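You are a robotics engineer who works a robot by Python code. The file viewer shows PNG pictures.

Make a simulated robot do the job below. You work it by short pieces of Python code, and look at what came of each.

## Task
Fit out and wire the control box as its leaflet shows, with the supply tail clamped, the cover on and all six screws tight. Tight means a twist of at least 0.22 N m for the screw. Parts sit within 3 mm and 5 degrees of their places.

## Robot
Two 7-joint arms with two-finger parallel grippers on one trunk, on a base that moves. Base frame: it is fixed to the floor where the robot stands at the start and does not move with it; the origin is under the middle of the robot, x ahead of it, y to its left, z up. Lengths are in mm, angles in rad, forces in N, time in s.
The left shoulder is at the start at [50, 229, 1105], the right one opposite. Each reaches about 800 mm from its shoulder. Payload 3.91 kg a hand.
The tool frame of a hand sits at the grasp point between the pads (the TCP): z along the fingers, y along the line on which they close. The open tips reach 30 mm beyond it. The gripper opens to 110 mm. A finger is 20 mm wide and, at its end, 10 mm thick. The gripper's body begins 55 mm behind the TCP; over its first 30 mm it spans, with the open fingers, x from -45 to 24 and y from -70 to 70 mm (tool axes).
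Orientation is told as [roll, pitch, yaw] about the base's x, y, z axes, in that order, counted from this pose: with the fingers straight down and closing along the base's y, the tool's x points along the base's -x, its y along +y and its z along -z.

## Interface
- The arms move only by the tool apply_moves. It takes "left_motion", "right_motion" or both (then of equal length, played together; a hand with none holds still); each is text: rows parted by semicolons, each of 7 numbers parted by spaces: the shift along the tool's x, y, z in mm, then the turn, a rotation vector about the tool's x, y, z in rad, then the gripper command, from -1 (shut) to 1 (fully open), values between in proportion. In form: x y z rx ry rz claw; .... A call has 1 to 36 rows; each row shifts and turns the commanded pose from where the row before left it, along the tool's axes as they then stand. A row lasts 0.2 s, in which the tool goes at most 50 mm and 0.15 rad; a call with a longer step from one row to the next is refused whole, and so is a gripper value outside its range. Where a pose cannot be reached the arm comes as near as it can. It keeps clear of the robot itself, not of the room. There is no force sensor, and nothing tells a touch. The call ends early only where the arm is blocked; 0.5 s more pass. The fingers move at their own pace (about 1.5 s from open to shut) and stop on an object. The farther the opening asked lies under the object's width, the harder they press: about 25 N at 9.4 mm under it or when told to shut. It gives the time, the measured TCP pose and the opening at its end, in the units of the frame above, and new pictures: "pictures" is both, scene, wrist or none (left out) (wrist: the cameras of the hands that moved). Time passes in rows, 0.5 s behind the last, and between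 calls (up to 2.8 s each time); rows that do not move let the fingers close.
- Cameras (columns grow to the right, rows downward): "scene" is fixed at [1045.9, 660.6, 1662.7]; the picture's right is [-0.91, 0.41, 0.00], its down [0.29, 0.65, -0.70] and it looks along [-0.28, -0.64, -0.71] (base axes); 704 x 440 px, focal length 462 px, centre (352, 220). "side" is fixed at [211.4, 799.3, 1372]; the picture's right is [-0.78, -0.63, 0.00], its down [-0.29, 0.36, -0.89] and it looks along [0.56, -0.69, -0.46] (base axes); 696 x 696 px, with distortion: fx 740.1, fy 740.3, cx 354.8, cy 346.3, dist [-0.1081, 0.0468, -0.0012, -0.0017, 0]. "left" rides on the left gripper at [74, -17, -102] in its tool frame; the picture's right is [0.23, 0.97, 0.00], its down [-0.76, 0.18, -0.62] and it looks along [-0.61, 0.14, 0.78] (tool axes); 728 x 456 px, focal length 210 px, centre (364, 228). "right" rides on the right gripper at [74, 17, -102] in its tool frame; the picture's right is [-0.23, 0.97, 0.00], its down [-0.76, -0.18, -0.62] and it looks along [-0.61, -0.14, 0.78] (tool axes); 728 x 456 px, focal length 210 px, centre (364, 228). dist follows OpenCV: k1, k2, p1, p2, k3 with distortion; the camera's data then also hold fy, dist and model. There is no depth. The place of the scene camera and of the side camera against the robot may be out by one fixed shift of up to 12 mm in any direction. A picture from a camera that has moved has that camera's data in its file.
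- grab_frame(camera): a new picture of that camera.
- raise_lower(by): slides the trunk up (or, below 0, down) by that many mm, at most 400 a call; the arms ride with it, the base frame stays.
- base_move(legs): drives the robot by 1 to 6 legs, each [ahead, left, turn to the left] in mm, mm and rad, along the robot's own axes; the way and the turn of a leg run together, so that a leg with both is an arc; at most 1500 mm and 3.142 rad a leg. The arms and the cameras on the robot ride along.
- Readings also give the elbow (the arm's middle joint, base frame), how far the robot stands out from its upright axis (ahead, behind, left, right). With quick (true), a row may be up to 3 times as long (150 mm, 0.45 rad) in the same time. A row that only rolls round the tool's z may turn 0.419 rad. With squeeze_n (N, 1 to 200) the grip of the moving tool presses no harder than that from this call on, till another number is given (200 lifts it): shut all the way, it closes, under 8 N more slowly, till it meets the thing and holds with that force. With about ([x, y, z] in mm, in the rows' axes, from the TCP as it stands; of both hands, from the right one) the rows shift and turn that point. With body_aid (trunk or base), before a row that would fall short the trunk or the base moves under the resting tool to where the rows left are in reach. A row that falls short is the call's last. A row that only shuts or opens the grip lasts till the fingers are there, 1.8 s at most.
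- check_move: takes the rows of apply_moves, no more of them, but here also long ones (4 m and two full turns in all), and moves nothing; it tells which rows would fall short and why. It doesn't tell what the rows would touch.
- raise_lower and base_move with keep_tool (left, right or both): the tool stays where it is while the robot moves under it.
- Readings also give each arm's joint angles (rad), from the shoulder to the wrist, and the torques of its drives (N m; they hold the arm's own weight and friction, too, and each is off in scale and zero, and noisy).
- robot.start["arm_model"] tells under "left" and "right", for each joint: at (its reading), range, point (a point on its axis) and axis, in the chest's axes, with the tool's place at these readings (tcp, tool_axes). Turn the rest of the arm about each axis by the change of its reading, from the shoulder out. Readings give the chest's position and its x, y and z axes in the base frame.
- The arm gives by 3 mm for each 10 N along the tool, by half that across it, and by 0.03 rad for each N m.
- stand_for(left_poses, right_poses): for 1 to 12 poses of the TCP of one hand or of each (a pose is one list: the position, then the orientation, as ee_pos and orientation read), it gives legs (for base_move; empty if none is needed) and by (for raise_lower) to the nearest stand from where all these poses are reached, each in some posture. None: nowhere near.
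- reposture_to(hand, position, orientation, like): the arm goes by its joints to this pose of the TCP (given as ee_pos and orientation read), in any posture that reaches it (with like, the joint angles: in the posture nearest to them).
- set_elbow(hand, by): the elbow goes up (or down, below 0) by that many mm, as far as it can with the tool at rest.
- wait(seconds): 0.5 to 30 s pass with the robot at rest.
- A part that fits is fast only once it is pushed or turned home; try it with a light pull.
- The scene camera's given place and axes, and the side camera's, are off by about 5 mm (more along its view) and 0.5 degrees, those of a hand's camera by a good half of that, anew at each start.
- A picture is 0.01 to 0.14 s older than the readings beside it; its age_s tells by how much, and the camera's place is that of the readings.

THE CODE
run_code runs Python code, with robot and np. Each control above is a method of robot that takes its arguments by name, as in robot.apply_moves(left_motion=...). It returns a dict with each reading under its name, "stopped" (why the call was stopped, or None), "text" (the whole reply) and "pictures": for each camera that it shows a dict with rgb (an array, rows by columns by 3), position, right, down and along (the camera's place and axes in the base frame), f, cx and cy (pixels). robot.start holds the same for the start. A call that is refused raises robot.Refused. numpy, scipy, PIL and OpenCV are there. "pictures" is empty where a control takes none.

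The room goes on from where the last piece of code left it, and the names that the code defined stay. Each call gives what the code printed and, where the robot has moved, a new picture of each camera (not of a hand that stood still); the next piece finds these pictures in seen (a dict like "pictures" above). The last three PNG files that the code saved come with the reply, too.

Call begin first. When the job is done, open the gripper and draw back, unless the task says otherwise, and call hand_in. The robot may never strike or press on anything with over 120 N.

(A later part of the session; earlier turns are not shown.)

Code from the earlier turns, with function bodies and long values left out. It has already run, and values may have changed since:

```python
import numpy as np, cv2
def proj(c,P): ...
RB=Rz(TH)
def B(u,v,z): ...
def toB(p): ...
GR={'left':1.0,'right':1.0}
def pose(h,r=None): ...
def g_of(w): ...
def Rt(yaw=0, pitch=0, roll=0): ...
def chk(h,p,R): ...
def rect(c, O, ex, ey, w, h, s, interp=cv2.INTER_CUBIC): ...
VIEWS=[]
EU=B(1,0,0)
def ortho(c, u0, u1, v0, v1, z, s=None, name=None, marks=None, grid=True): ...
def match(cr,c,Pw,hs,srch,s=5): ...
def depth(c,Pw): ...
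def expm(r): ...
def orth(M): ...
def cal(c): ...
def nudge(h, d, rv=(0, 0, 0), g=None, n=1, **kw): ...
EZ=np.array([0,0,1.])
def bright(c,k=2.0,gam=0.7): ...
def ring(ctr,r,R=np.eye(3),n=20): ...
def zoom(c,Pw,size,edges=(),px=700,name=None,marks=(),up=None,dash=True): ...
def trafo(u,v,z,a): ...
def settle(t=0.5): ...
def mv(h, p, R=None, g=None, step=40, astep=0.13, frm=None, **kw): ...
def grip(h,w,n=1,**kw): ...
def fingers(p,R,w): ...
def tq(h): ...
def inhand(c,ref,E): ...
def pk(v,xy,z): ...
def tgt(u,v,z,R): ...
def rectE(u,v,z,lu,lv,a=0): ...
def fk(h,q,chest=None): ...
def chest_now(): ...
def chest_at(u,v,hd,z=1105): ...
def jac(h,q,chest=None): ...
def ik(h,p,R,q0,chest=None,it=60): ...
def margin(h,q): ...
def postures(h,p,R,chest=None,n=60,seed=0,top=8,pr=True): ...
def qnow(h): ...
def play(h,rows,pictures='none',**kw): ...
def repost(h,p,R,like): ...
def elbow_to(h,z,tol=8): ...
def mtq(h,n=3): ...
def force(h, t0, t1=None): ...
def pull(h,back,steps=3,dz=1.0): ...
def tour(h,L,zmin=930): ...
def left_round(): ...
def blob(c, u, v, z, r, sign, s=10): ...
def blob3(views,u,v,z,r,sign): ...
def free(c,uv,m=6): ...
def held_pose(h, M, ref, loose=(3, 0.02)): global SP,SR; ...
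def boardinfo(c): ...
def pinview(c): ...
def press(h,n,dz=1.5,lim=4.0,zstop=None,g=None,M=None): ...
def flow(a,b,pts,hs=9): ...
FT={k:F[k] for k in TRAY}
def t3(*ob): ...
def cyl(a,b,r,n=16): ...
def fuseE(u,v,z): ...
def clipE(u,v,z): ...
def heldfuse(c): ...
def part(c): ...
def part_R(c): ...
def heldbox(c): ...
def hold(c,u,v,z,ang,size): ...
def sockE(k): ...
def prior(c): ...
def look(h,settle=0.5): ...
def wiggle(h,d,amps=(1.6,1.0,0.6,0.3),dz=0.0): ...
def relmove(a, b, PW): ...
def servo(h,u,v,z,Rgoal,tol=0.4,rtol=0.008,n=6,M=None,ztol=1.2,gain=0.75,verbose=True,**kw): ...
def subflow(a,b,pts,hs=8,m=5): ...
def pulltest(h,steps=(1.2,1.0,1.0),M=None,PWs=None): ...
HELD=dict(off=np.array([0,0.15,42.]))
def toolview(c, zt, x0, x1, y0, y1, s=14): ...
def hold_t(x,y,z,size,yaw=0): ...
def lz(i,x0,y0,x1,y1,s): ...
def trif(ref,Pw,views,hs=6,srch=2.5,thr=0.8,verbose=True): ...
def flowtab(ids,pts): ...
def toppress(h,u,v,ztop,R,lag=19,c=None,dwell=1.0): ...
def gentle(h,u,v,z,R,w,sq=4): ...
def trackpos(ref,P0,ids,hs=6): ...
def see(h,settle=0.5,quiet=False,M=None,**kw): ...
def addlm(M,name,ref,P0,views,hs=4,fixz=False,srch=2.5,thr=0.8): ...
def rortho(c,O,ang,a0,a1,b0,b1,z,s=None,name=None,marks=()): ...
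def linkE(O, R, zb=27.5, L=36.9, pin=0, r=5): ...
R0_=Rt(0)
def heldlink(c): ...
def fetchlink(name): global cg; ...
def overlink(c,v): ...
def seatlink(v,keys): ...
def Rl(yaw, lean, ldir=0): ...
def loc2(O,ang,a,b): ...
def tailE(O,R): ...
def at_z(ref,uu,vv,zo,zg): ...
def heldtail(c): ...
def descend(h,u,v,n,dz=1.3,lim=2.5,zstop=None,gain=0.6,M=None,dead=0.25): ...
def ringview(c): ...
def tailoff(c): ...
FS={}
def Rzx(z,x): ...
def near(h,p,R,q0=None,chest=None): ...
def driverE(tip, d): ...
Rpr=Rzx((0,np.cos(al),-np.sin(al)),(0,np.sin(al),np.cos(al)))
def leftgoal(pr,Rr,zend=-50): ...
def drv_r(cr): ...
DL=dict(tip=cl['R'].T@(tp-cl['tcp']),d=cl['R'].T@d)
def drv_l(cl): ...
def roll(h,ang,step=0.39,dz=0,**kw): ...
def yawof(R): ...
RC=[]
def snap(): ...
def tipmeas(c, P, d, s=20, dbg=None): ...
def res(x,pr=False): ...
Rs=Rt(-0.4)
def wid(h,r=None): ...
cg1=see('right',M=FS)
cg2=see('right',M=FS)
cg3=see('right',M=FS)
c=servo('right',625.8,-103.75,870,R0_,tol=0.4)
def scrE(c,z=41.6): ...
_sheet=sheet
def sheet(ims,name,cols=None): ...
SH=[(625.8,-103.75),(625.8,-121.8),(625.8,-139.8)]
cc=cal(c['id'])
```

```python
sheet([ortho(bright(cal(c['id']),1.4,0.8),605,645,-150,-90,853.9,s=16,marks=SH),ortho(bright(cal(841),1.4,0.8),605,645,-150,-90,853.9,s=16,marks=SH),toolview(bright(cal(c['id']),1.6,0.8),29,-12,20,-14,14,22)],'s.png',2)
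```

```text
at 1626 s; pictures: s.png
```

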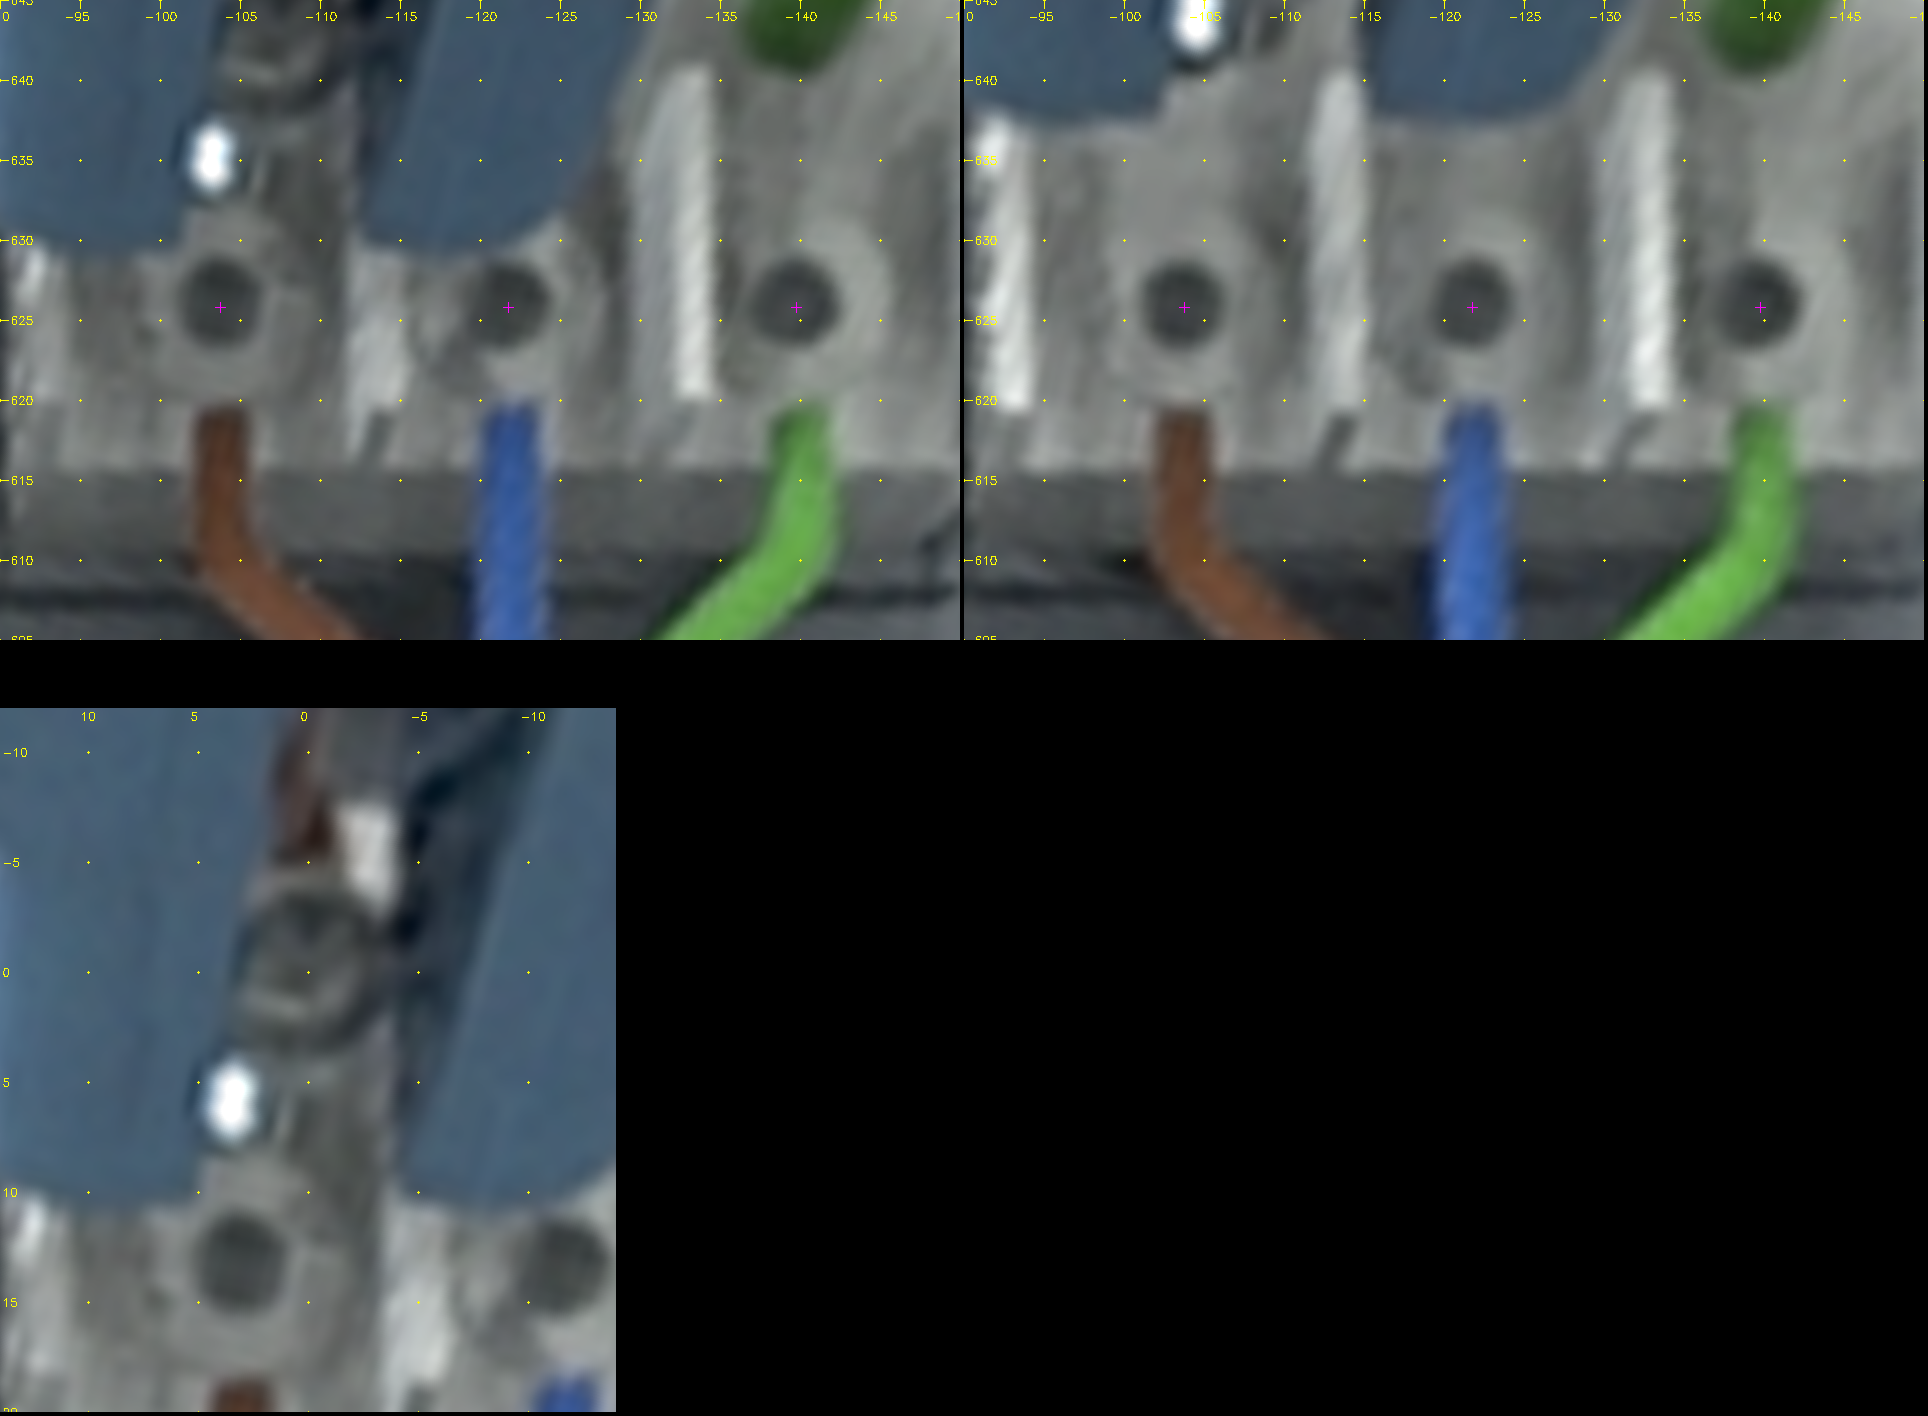

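```python
c=servo('right',625.9,-103.7,858,R0_,tol=0.3,ztol=0.8)
ca=c
c=descend('right',625.9,-103.7,6,dz=1.2,lim=1.8,zstop=851.3)
print(part(c))
sheet([toolview(bright(cal(k['id']),1.6,0.8),29,-12,20,-14,14,22) for k in (ca,c)],'s.png',2)
```

```text
servo it 5 err [ 0.34  0.11 -0.04] [ 0.0007  0.0015 -0.0035] lm 9/10 med 0.28 dev [ 0.04  0.35 -0.74]
cmd -1.2 lag 0.1 part [ 625.63 -103.82  856.89] ori [-0.001 -0.002  0.003] F [0.3 0.2 0.1] lm 11/12
cmd -2.4 lag -0.8 part [ 626.26 -102.97  854.82] ori [-0.002 -0.002  0.003] F [ 0.7 -0.1 -0.7] lm 8/10 
cmd -3.6 lag -0.7 part [ 625.75 -103.89  853.68] ori [-0.002 -0.002  0.002] F [ 0.5  0.9 -0.3] lm 10/10
cmd -4.8 lag -0.4 part [ 625.82 -103.83  852.78] ori [-0.001 -0.003  0.002] F [ 0.9  0.2 -0.1] lm 6/8 m
cmd -6.0 lag -0.1 part [ 625.88 -103.9   851.95] ori [-0.003 -0.002  0.002] F [0.7 0.1 1.4] lm 8/11 
cmd -7.2 lag 1.1 part [ 625.91 -103.9   851.96] ori [-0.003 -0.002  0.002] F [ 0.8 -0.1  2.4] lm 8/11 
[ 625.90744125 -103.89918919  851.96090868]
at 1640 s; pictures: scene, right, side, s.png
```

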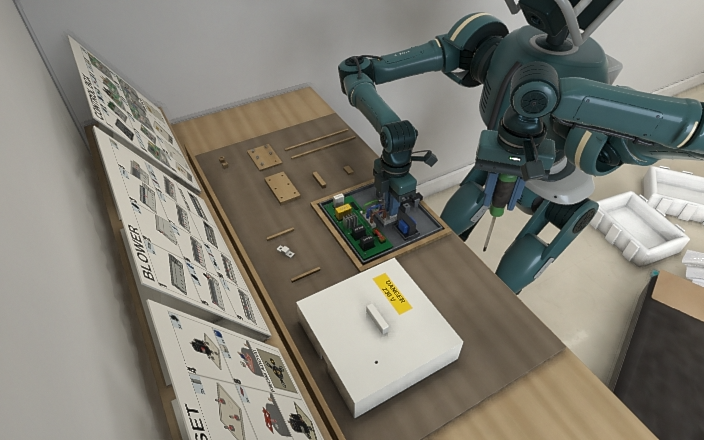

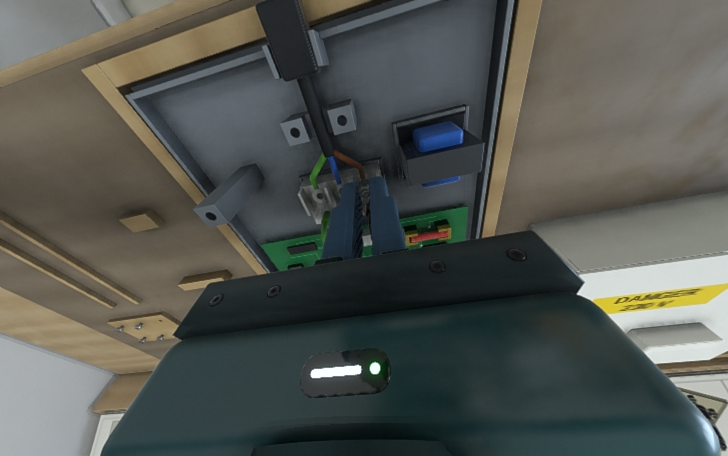

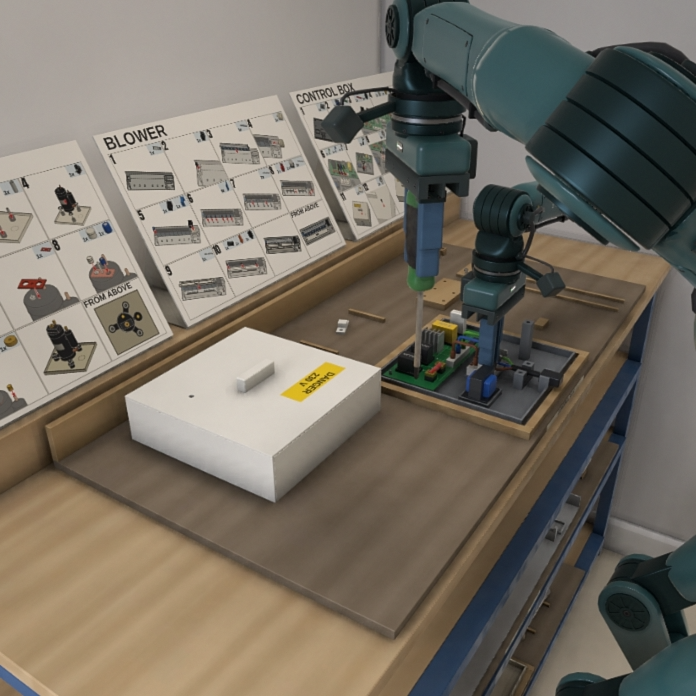

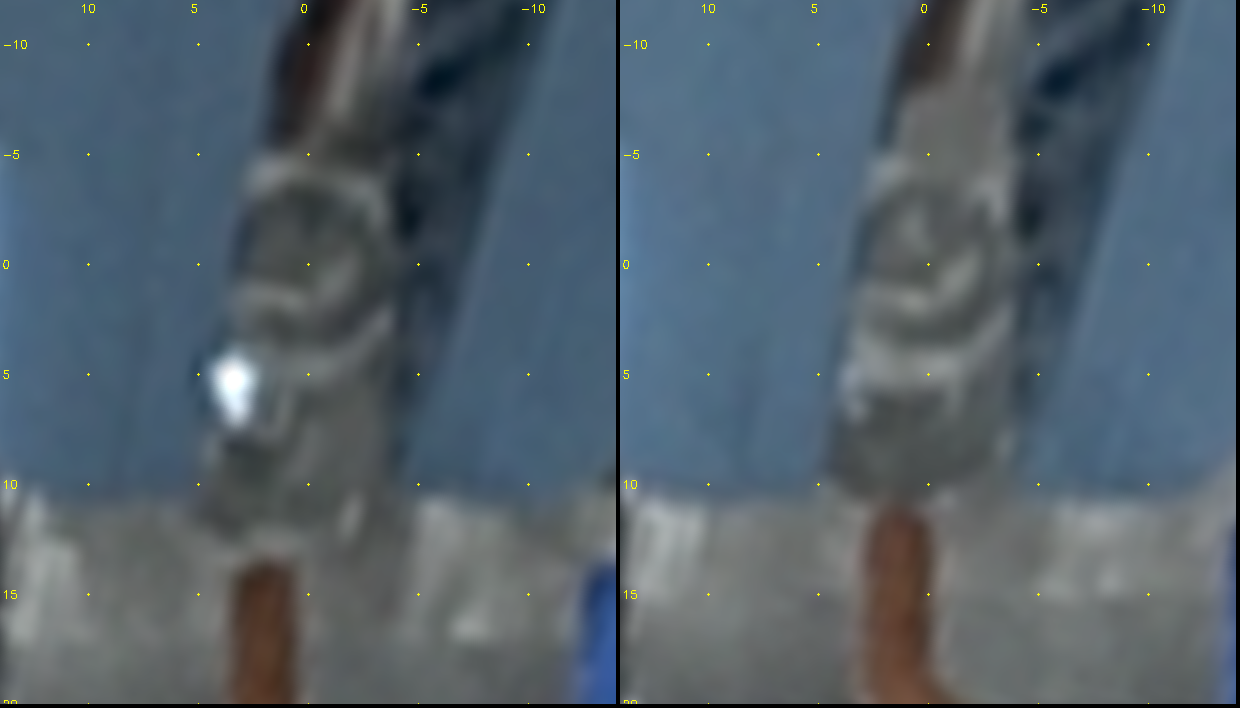

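```python
c=descend('right',625.9,-103.8,2,dz=1.0,lim=2.5,zstop=849)
nudge('right',(0,0,2.6))
cb=see('right')
print(part(cb))
grip('right',12.5)
settle(0.5)
c3=see('right')
nudge('right',(0,0,6),n=2)
c4=see('right')
nudge('right',(0,0,15),g=g_of(24),n=3)
c5=see('right')
sheet([toolview(bright(cal(k['id']),1.6,0.8),29,-12,20,-14,14,22) for k in (cb,c3)]+[ortho(bright(cal(k['id']),1.4,0.8),612,644,-118,-90,853.9,s=22,marks=SH) for k in (c4,c5)],'s.png',2)
```

```text
cmd -1.0 lag 1.0 part [ 625.45 -104.04  851.94] ori [-0.003 -0.001  0.003] F [-0.7 -0.4  1.9] lm 9/10 
cmd -2.0 lag 1.9 part [ 625.43 -104.02  851.88] ori [-0.001  0.     0.003] F [-2.   0.6  3.7] lm 9/10 
view 862 tcp [ 625.5  -104.16  893.56] ori [-0.0012  0.001   0.003 ] w 7.6 lm 9/10 med 0.28 dev [-0.85 -0.27 -0.04]
[ 625.45356778 -104.06595708  851.96279275]
view 863 tcp [ 625.92 -104.21  893.53] ori [-0.0003  0.0027  0.0032] w 12.6 lm 8/10 med 0.27 dev [-0.12  0.36 -0.17]
view 864 tcp [ 626.28 -104.63  898.9 ] ori [-0.0011  0.0013  0.0028] w 12.7 lm 9/12 med 0.39 dev [0.25 0.58 0.05]
view 865 tcp [ 625.77 -104.15  913.75] ori [-0.001  -0.0003  0.0026] w 23.5 lm 10/12 med 0.35 dev [0.6  0.81 0.16]
at 1648 s; pictures: scene, right, side, s.png
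```

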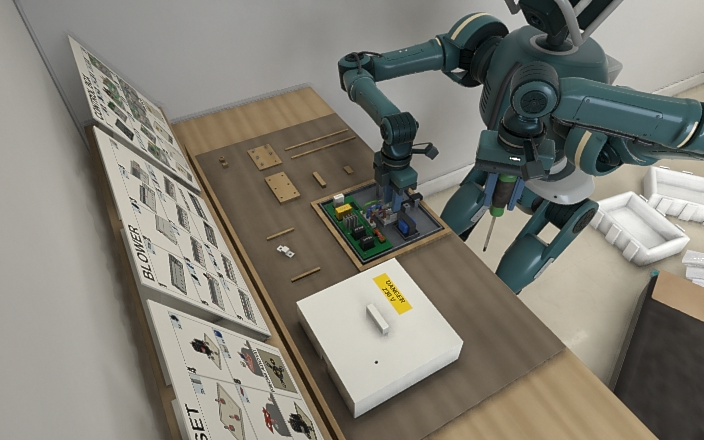

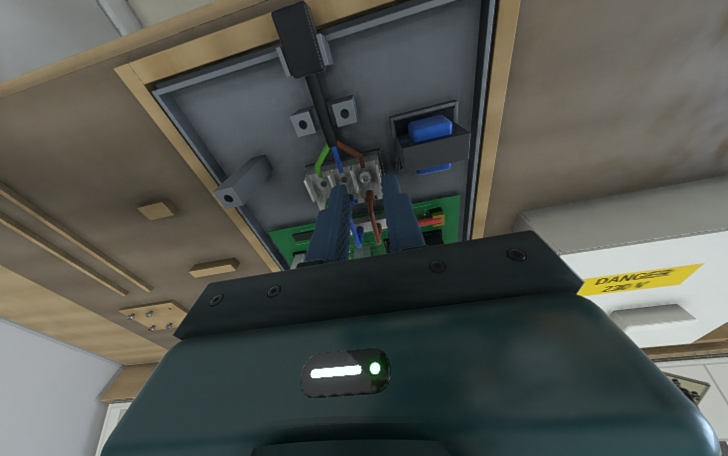

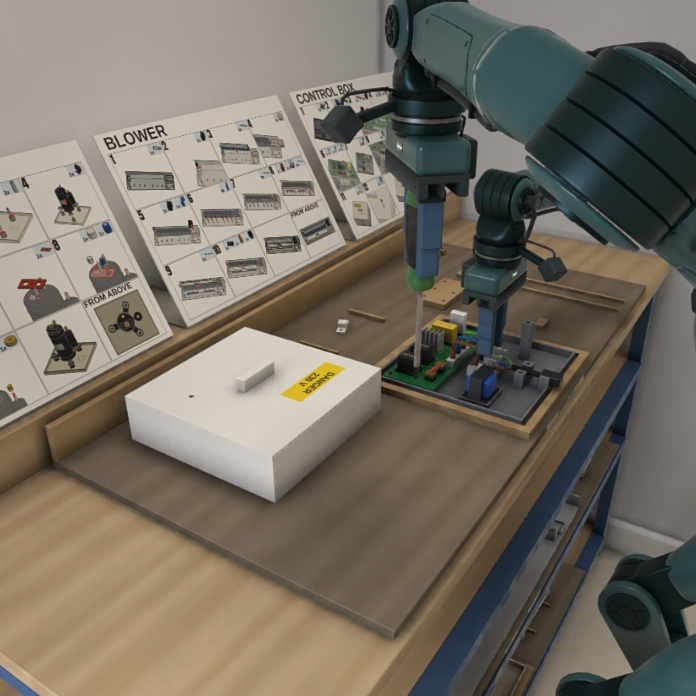

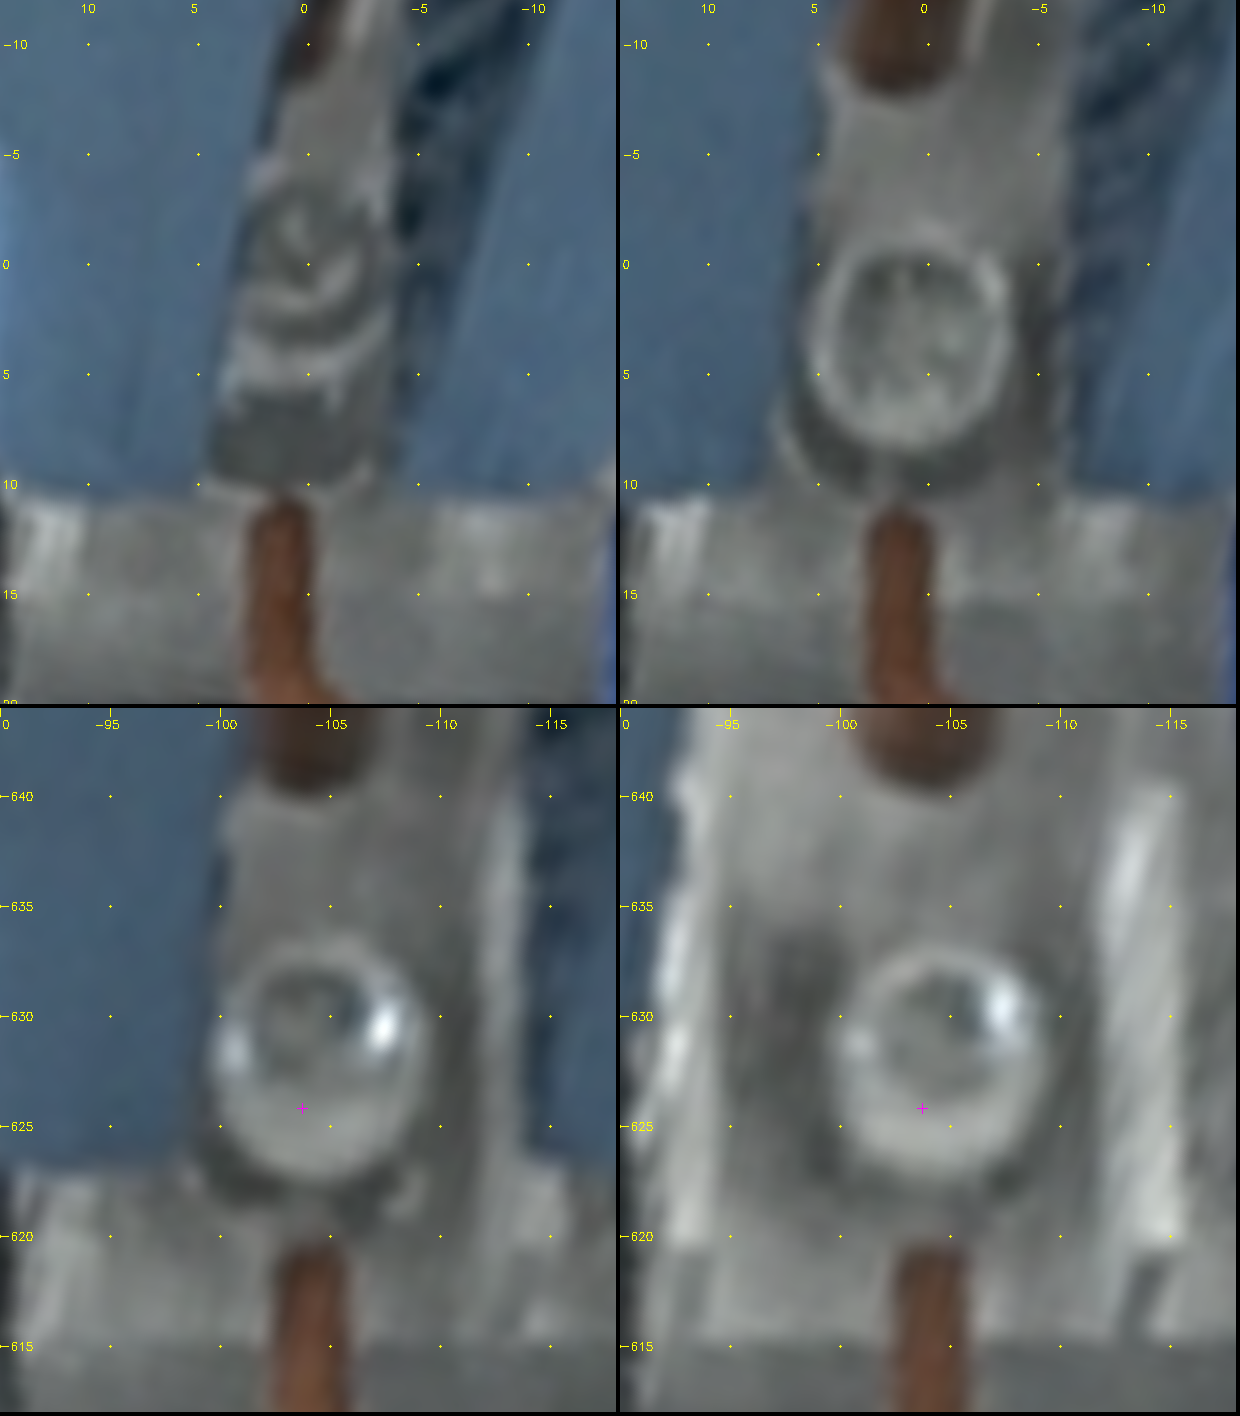

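```python
HELD.clear(); hold_t(0,0,0,(1,1,1))
mv('right',B(626,-104,975),R0_)
mv('right',B(626,-230,990),Rt(-np.pi/2),g=g_of(70))
print(chk('right',B(626,-175,935),Rpr)['text'])
mv('right',B(626,-200,970),Rpr)
mv('right',B(626,-175,935),Rpr,step=20)
cr=see('right')
YS=4.05
def Rdrv(yaw):
    # tool orientation with the wrist->tip line vertical
    a=DL['tip']+np.array([0,0,190.]); a/=np.linalg.norm(a)
    ax=np.cross(a,[0,0,1.])
    return Rt(yaw)@expm(ax)
def lgoal(u,v,z,yaw):
    R=Rdrv(yaw); return B(u,v,z)-R@DL['tip'],R
print(RB.T@Rdrv(0)@(DL['tip']+[0,0,190]))
p,R=lgoal(625.8,-103.75,930,YS)
print(chk('left',p,R)['text'])
for yw in (4.05,2.5,1,-0.7):
    near('left',*lgoal(625.8,-103.75,858,yw),q0=np.r_[qnow('left')[:6],qnow('left')[6]+yw-3.93])
```

```text
every row is in reach
view 866 tcp [ 624.83 -175.5   935.66] ori [-0.0047  1.0685 -1.5737] w 69.3 lm 12/12 med 0.15 dev [-1.01  1.   -0.08]
[   0.00000069   -0.00001547 -346.00720065]
every row is in reach
  q [ 2.25  0.11 -2.07  1.61 -0.87  1.22  2.11] margin 0.5 elbow [ 507.  157. 1294.] wrist [ 626. -104. 1204.]
  q [ 2.24  0.11 -2.07  1.61 -0.87  1.22  0.56] margin 0.5 elbow [ 508.  158. 1294.] wrist [ 626. -104. 1204.]
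  q [ 2.25  0.11 -2.07  1.61 -0.87  1.23 -0.94] margin 0.5 elbow [ 507.  158. 1294.] wrist [ 626. -104. 1204.]
  q [ 2.25  0.11 -2.07  1.61 -0.87  1.22 -2.64] margin 0.36 elbow [ 507.  157. 1295.] wrist [ 626. -104. 1204.]
at 1658 s; pictures: scene, right, side
```

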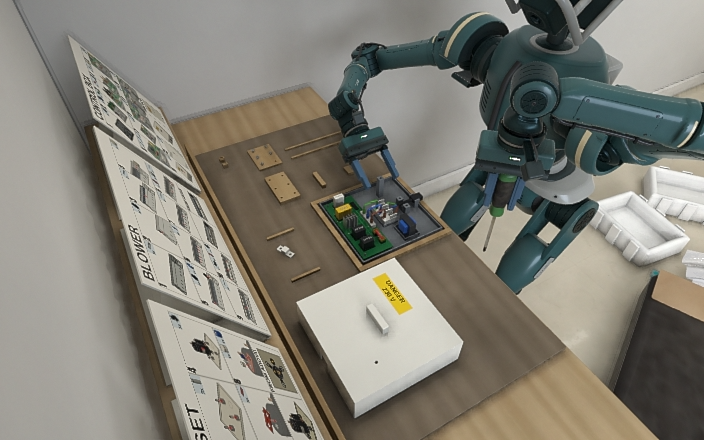

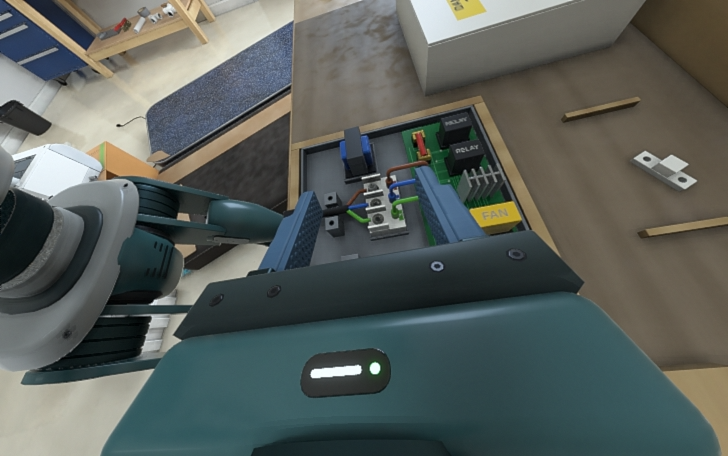

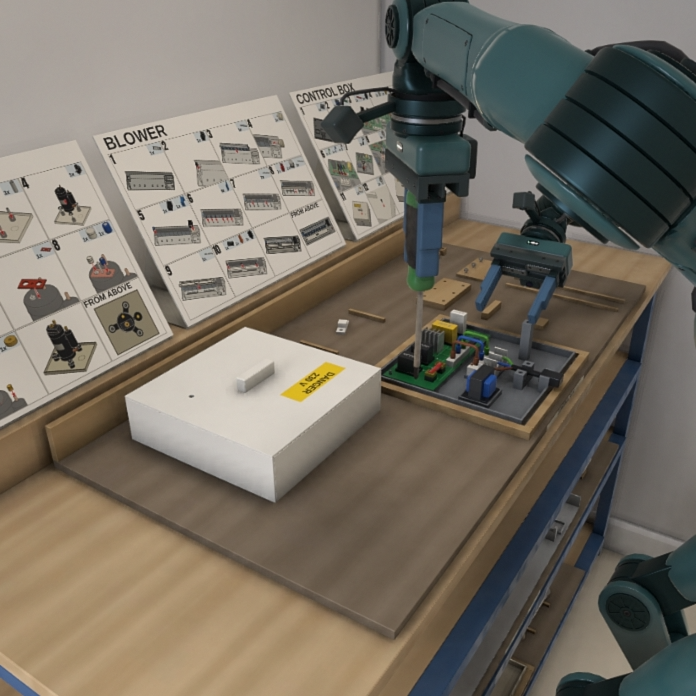

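```python
YS=3.927
p,R=lgoal(625.8,-103.75,935,YS)
mv('left',p,R,step=30)
cl=see('left')
p,R=lgoal(625.8,-103.75,882,YS)
mv('left',p,R,step=15,frm=cl)
cl=see('left'); cr=see('right')
tip,d=drv_l(cl); print(toB(tip))
def drvE(tip,d):
    return cyl(tip+3*d,tip+14*d,3,8)+[(tip,tip+60*d)]
S=B(625.8,-103.75,861)
sheet([zoom(bright(cal(k['id']),1.3,0.85),S+[0,0,10],56,[drvE(tip,d),ring(S,4.3)],800,up=EZ if k is cr else None) for k in (cr,cl)],'s.png',2)
```

```text
view 867 tcp [ 623.88 -104.86 1091.79] ori [ 0.0043  0.0013 -2.3545] w 28.9 lm 21/22 med 0.18 dev [-0.58  0.57  0.33]
view 868 tcp [ 627.86 -103.99 1037.21] ori [ 0.0038  0.0011 -2.3546] w 28.9 lm 18/21 med 0.17 dev [-1.3   0.39 -0.34]
view 869 tcp [ 625.12 -175.96  935.48] ori [-0.0042  1.0685 -1.5735] w 69.3 lm 10/11 med 0.09 dev [-0.96  0.12 -0.16]
[ 626.75486583 -102.78045142  881.20196142]
at 1663 s; pictures: scene, left, side, s.png
```

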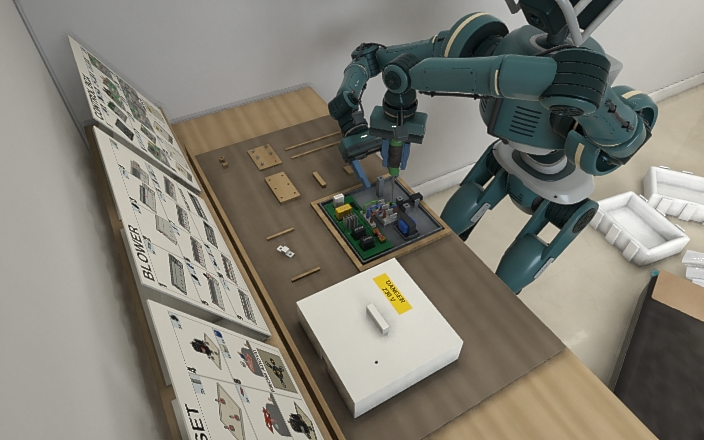

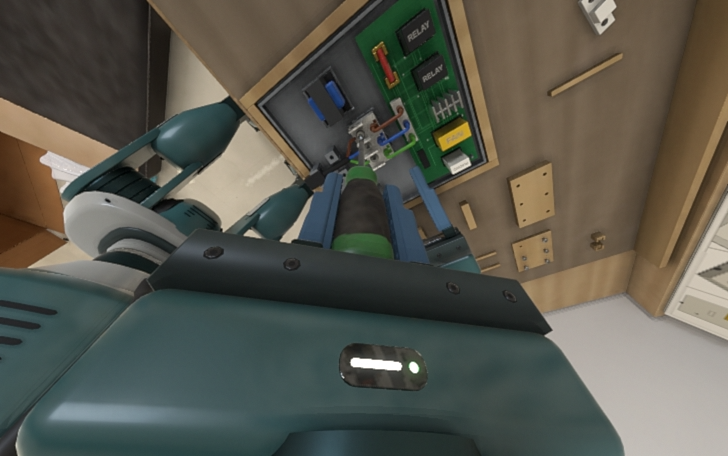

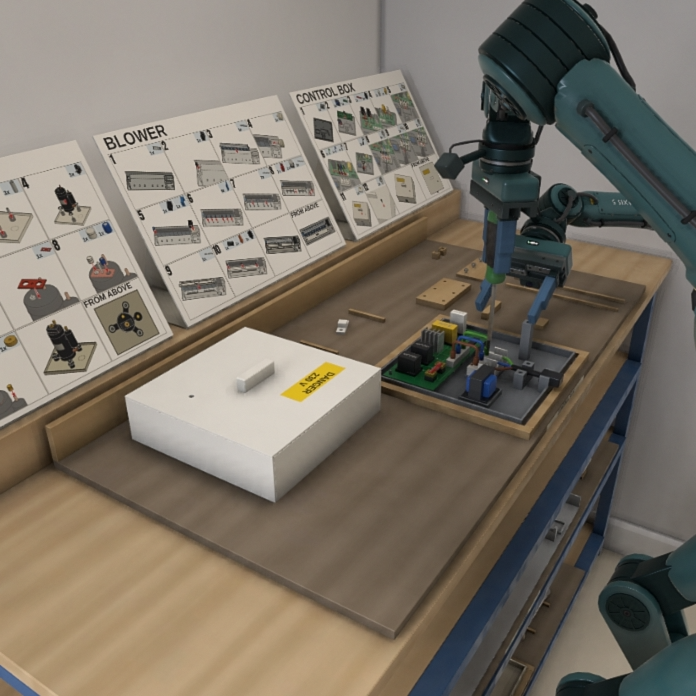

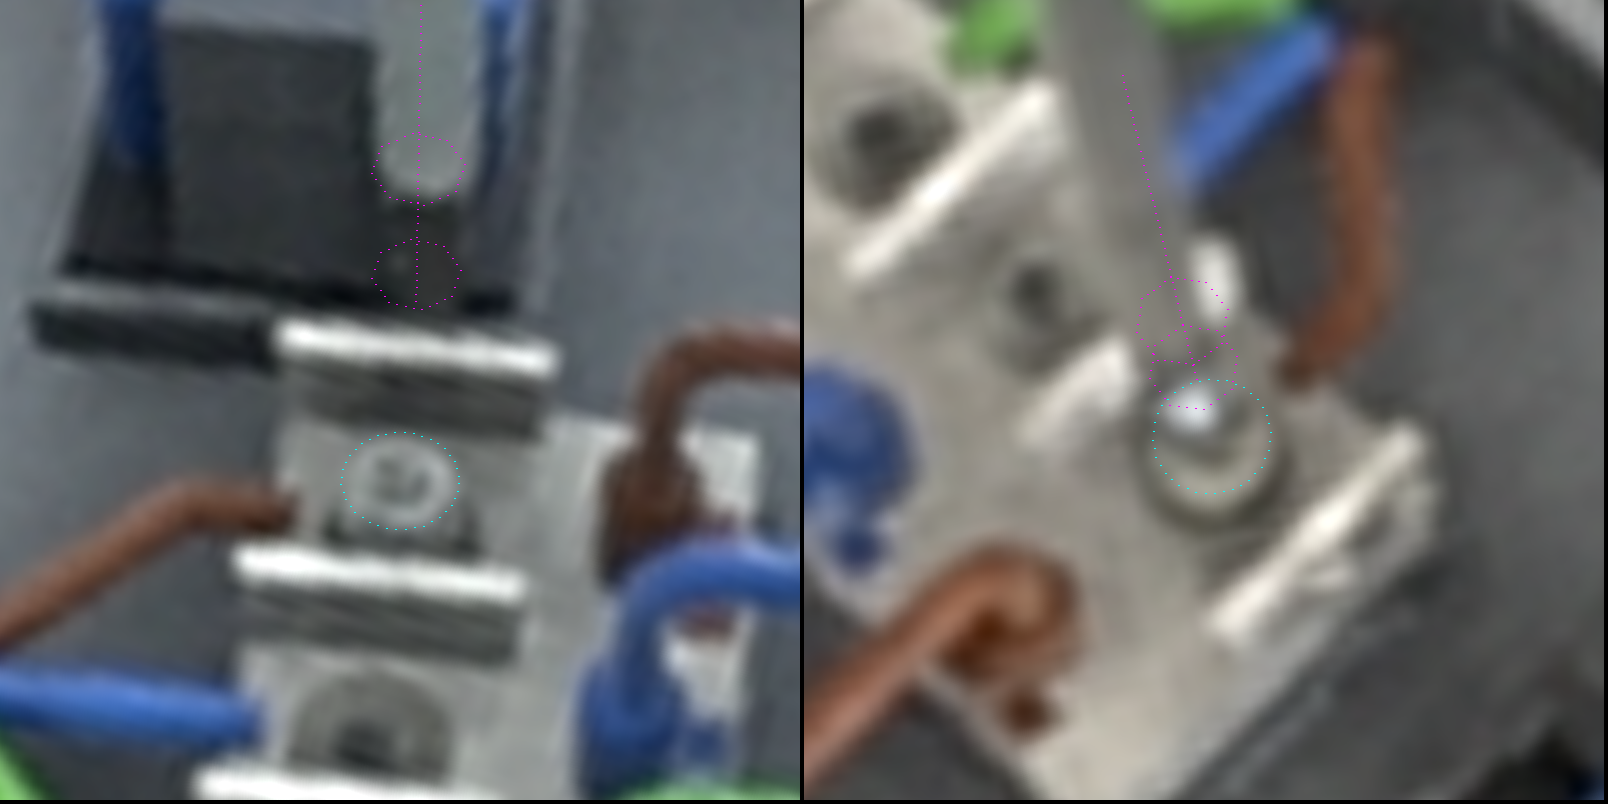

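```python
AXD=DL['tip']+np.array([0,0,190.]); AXD/=np.linalg.norm(AXD)
def spin(ang,dz=0,step=0.14,**kw):
    # ang>0: clockwise seen from above; dz>0 : down
    n=max(1,int(np.ceil(abs(ang)/step-1e-6)))
    row=list(AXD*dz/n)+list(AXD*ang/n)+[GR['left']]
    return play('left',[row]*n,about=[float(x) for x in DL['tip']],**kw)
def shaft_u(cr,P,hs=(18,34),dbg=False):
    c=cal(cr['id']); v=P-c['position']; v/=np.linalg.norm(v)
    ex=np.cross(EZ,v); ex/=np.linalg.norm(ex)
    if ex@EU<0: ex=-ex
    im=rect(c,P-8*ex+hs[0]*EZ,ex,EZ,16,hs[1]-hs[0],20).astype(np.float32)
    pr_=im.mean(0)[:,1]
    g=np.gradient(cv2.GaussianBlur(pr_[None],(0,0),4)[0])
    best=max(((abs(g[i])+abs(g[i+w_]),i,w_) for w_ in range(112,129,2) for i in range(40,160) ),key=lambda t:t[0])
    xc=(best[1]+best[2]/2)/20-8
    return (xc,ex,best[2]/20,im) if dbg else (xc,ex)
RD=[]
for k in range(7):
    if k: spin(np.pi/4)
    cl=see('left',quiet=True); cr=see('right',quiet=True)
    tip,d=drv_l(cl); xc,ex,w_,im=shaft_u(cr,tip,dbg=True)
    raw=VIEWS[cl['id']]; pk,Rk=pose('left')
    RD.append((cl,cr,tip,xc,ex,im,pk,Rk))
    print(round(yawof(cl['R']),2),'vis',np.round(toB(tip),2),'kin',np.round(toB(pk+Rk@DL['tip']),2),'shaft',round(xc,2),w_,cl['info'],np.round(qnow('left'),2),tq('left')[6])
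sheet([zoom(bright(cal(r[1]['id']),1.3,0.85),RD[0][2]+[0,0,15],30,[drvE(r[2],EZ)],480,up=EZ) for r in RD],'s.png',4)
```

```text
-2.35 vis [ 626.72 -102.86  881.29] kin [ 628.24 -102.53  881.09] shaft 0.8 6.4 lm 18/21 med 0.15 dev [-1.24  0.34 -0.25] [ 2.27  0.12 -2.05  1.58 -0.84  1.27  1.96] -0.01
-3.14 vis [ 625.39 -102.75  880.39] kin [ 626.81 -101.58  880.09] shaft -0.2 6.4 lm 22/23 med 0.13 dev [-1.17  0.27 -0.13] [ 2.18  0.16 -1.92  1.59 -0.96  1.35  1.25] -0.03
2.36 vis [ 627.15 -102.47  880.34] kin [ 627.48 -100.57  879.99] shaft -1.05 6.4 lm 22/22 med 0.13 dev [-0.24 -0.32  0.14] [ 2.07  0.19 -1.8   1.58 -1.07  1.45  0.52] -0.01
1.57 vis [ 626.89 -102.39  881.51] kin [ 627.28 -101.82  880.49] shaft -1.4 6.4 lm 19/19 med 0.11 dev [-0.46  0.15  0.54] [ 2.    0.21 -1.7   1.59 -1.15  1.53 -0.23] -0.08
0.79 vis [ 626.45 -102.41  880.71] kin [ 626.54 -101.14  880.19] shaft -1.05 6.4 lm 16/17 med 0.11 dev [-0.2  -0.12  0.19] [ 1.92  0.22 -1.62  1.59 -1.22  1.59 -0.99] -0.04
0.0 vis [ 625.46 -103.02  880.53] kin [ 626.33 -102.76  879.69] shaft 0.25 6.4 lm 13/15 med 0.16 dev [-0.97  0.16  0.24] [ 1.87  0.22 -1.56  1.59 -1.27  1.65 -1.76] -0.11
-0.79 vis [ 626.3  -102.61  881.16] kin [ 626.04 -102.65  880.5 ] shaft 1.3 6.4 lm 14/15 med 0.17 dev [ 0.14 -0.11 -0.11] [ 1.82  0.22 -1.5   1.59 -1.32  1.69 -2.54] -0.11
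at 1680 s; pictures: scene, left, side, s.png
```

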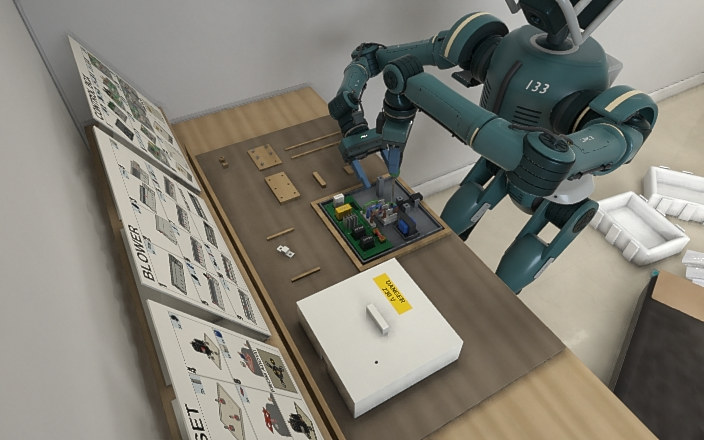

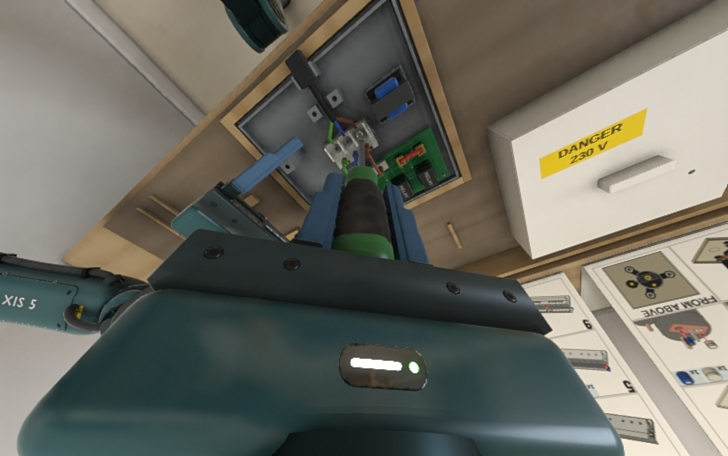

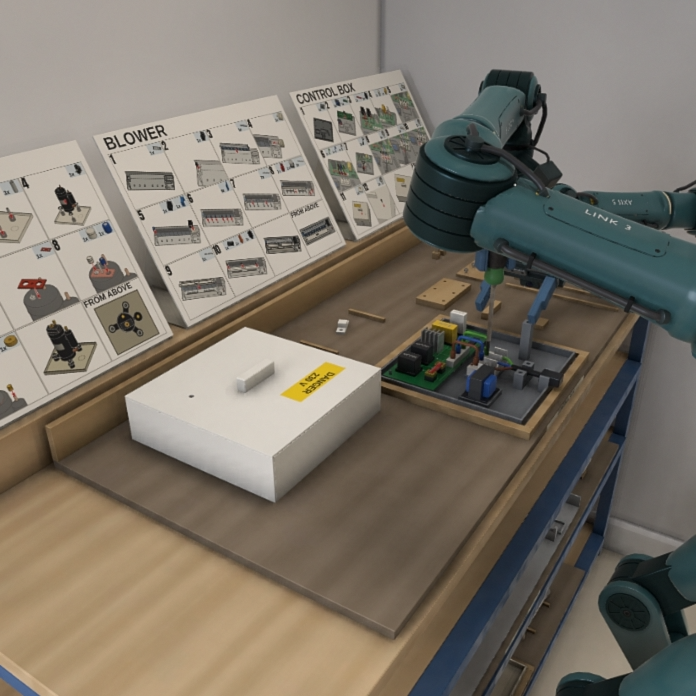

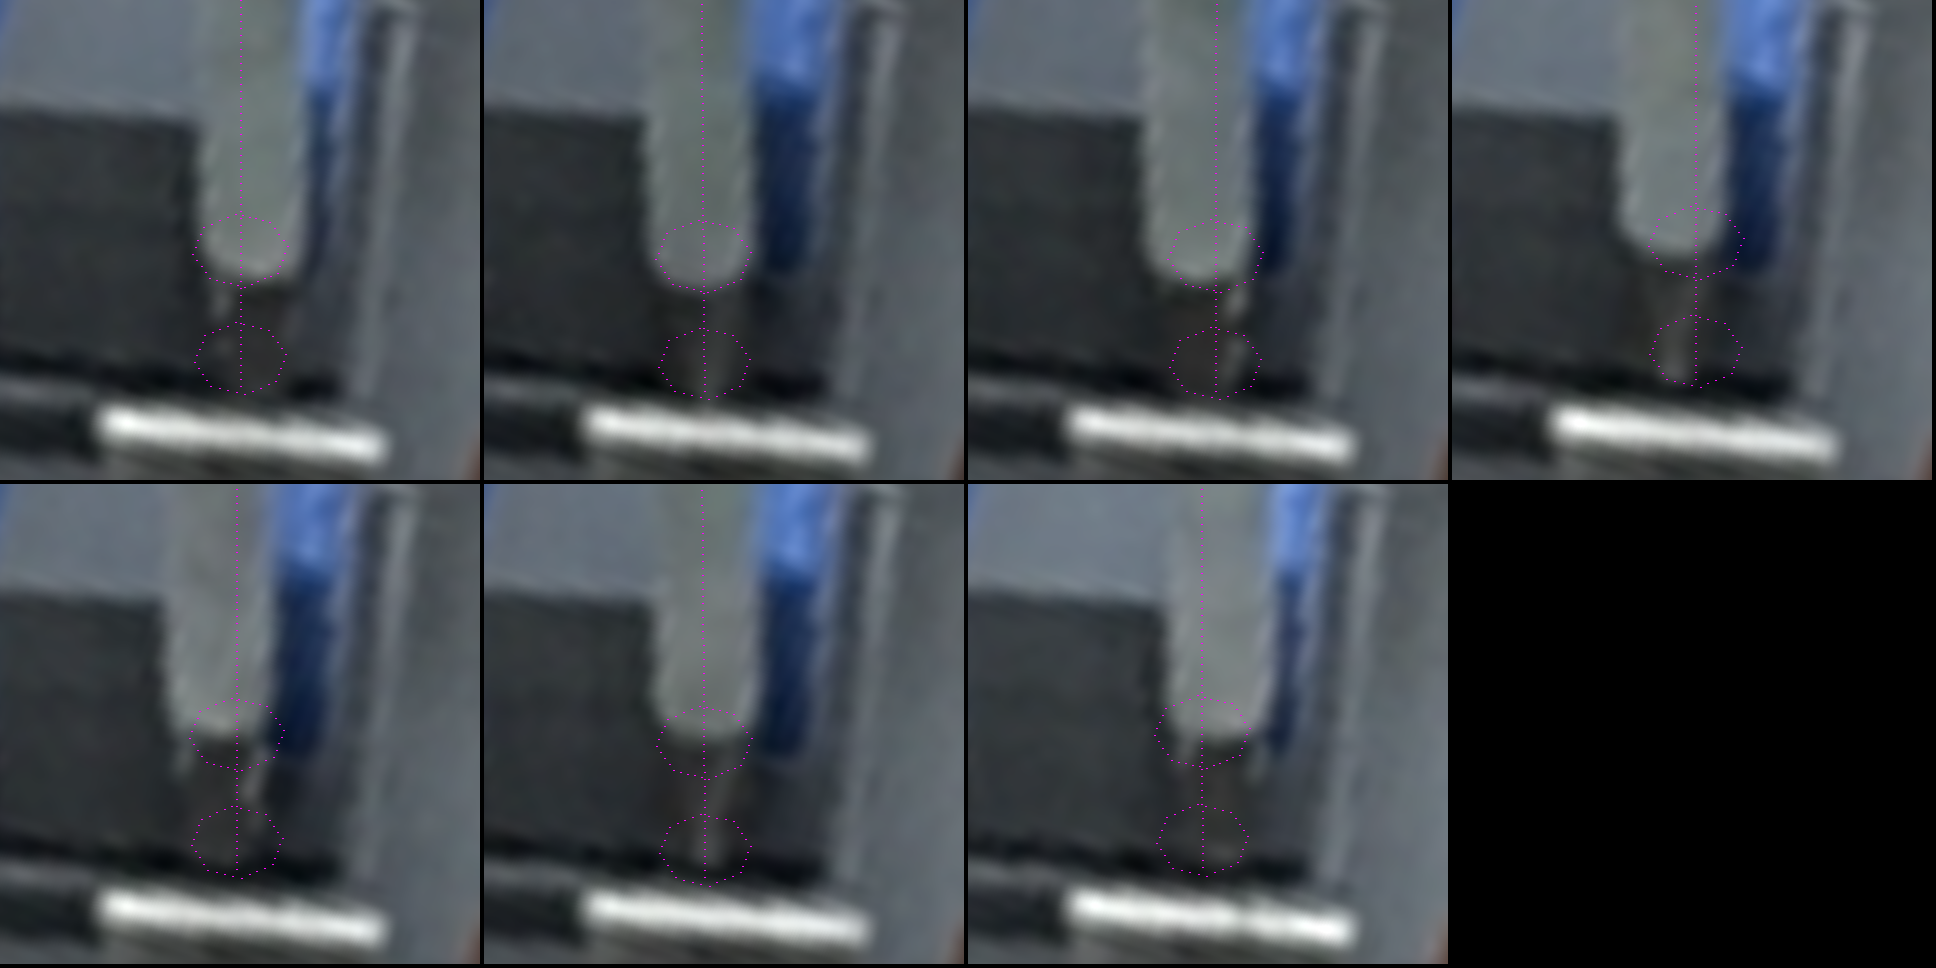

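```python
ids=[RC[1][1],RC[3][1],RC[6][1],867,RD[0][0]['id'],RD[6][0]['id']]
ims=[]
for i in ids:
    im=VIEWS[i]['rgb'][130:260,330:395]
    ims.append(cv2.resize(im,None,fx=5,fy=5,interpolation=cv2.INTER_CUBIC))
for im in ims: im[::10,155]=(255,0,255)
sheet(ims,'s.png',6)
print([VIEWS[i]['w'] for i in ids])
```

```text
[29.1, 29.1, 29.1, 28.9, 28.9, 28.9]
at 1680 s; pictures: s.png
```

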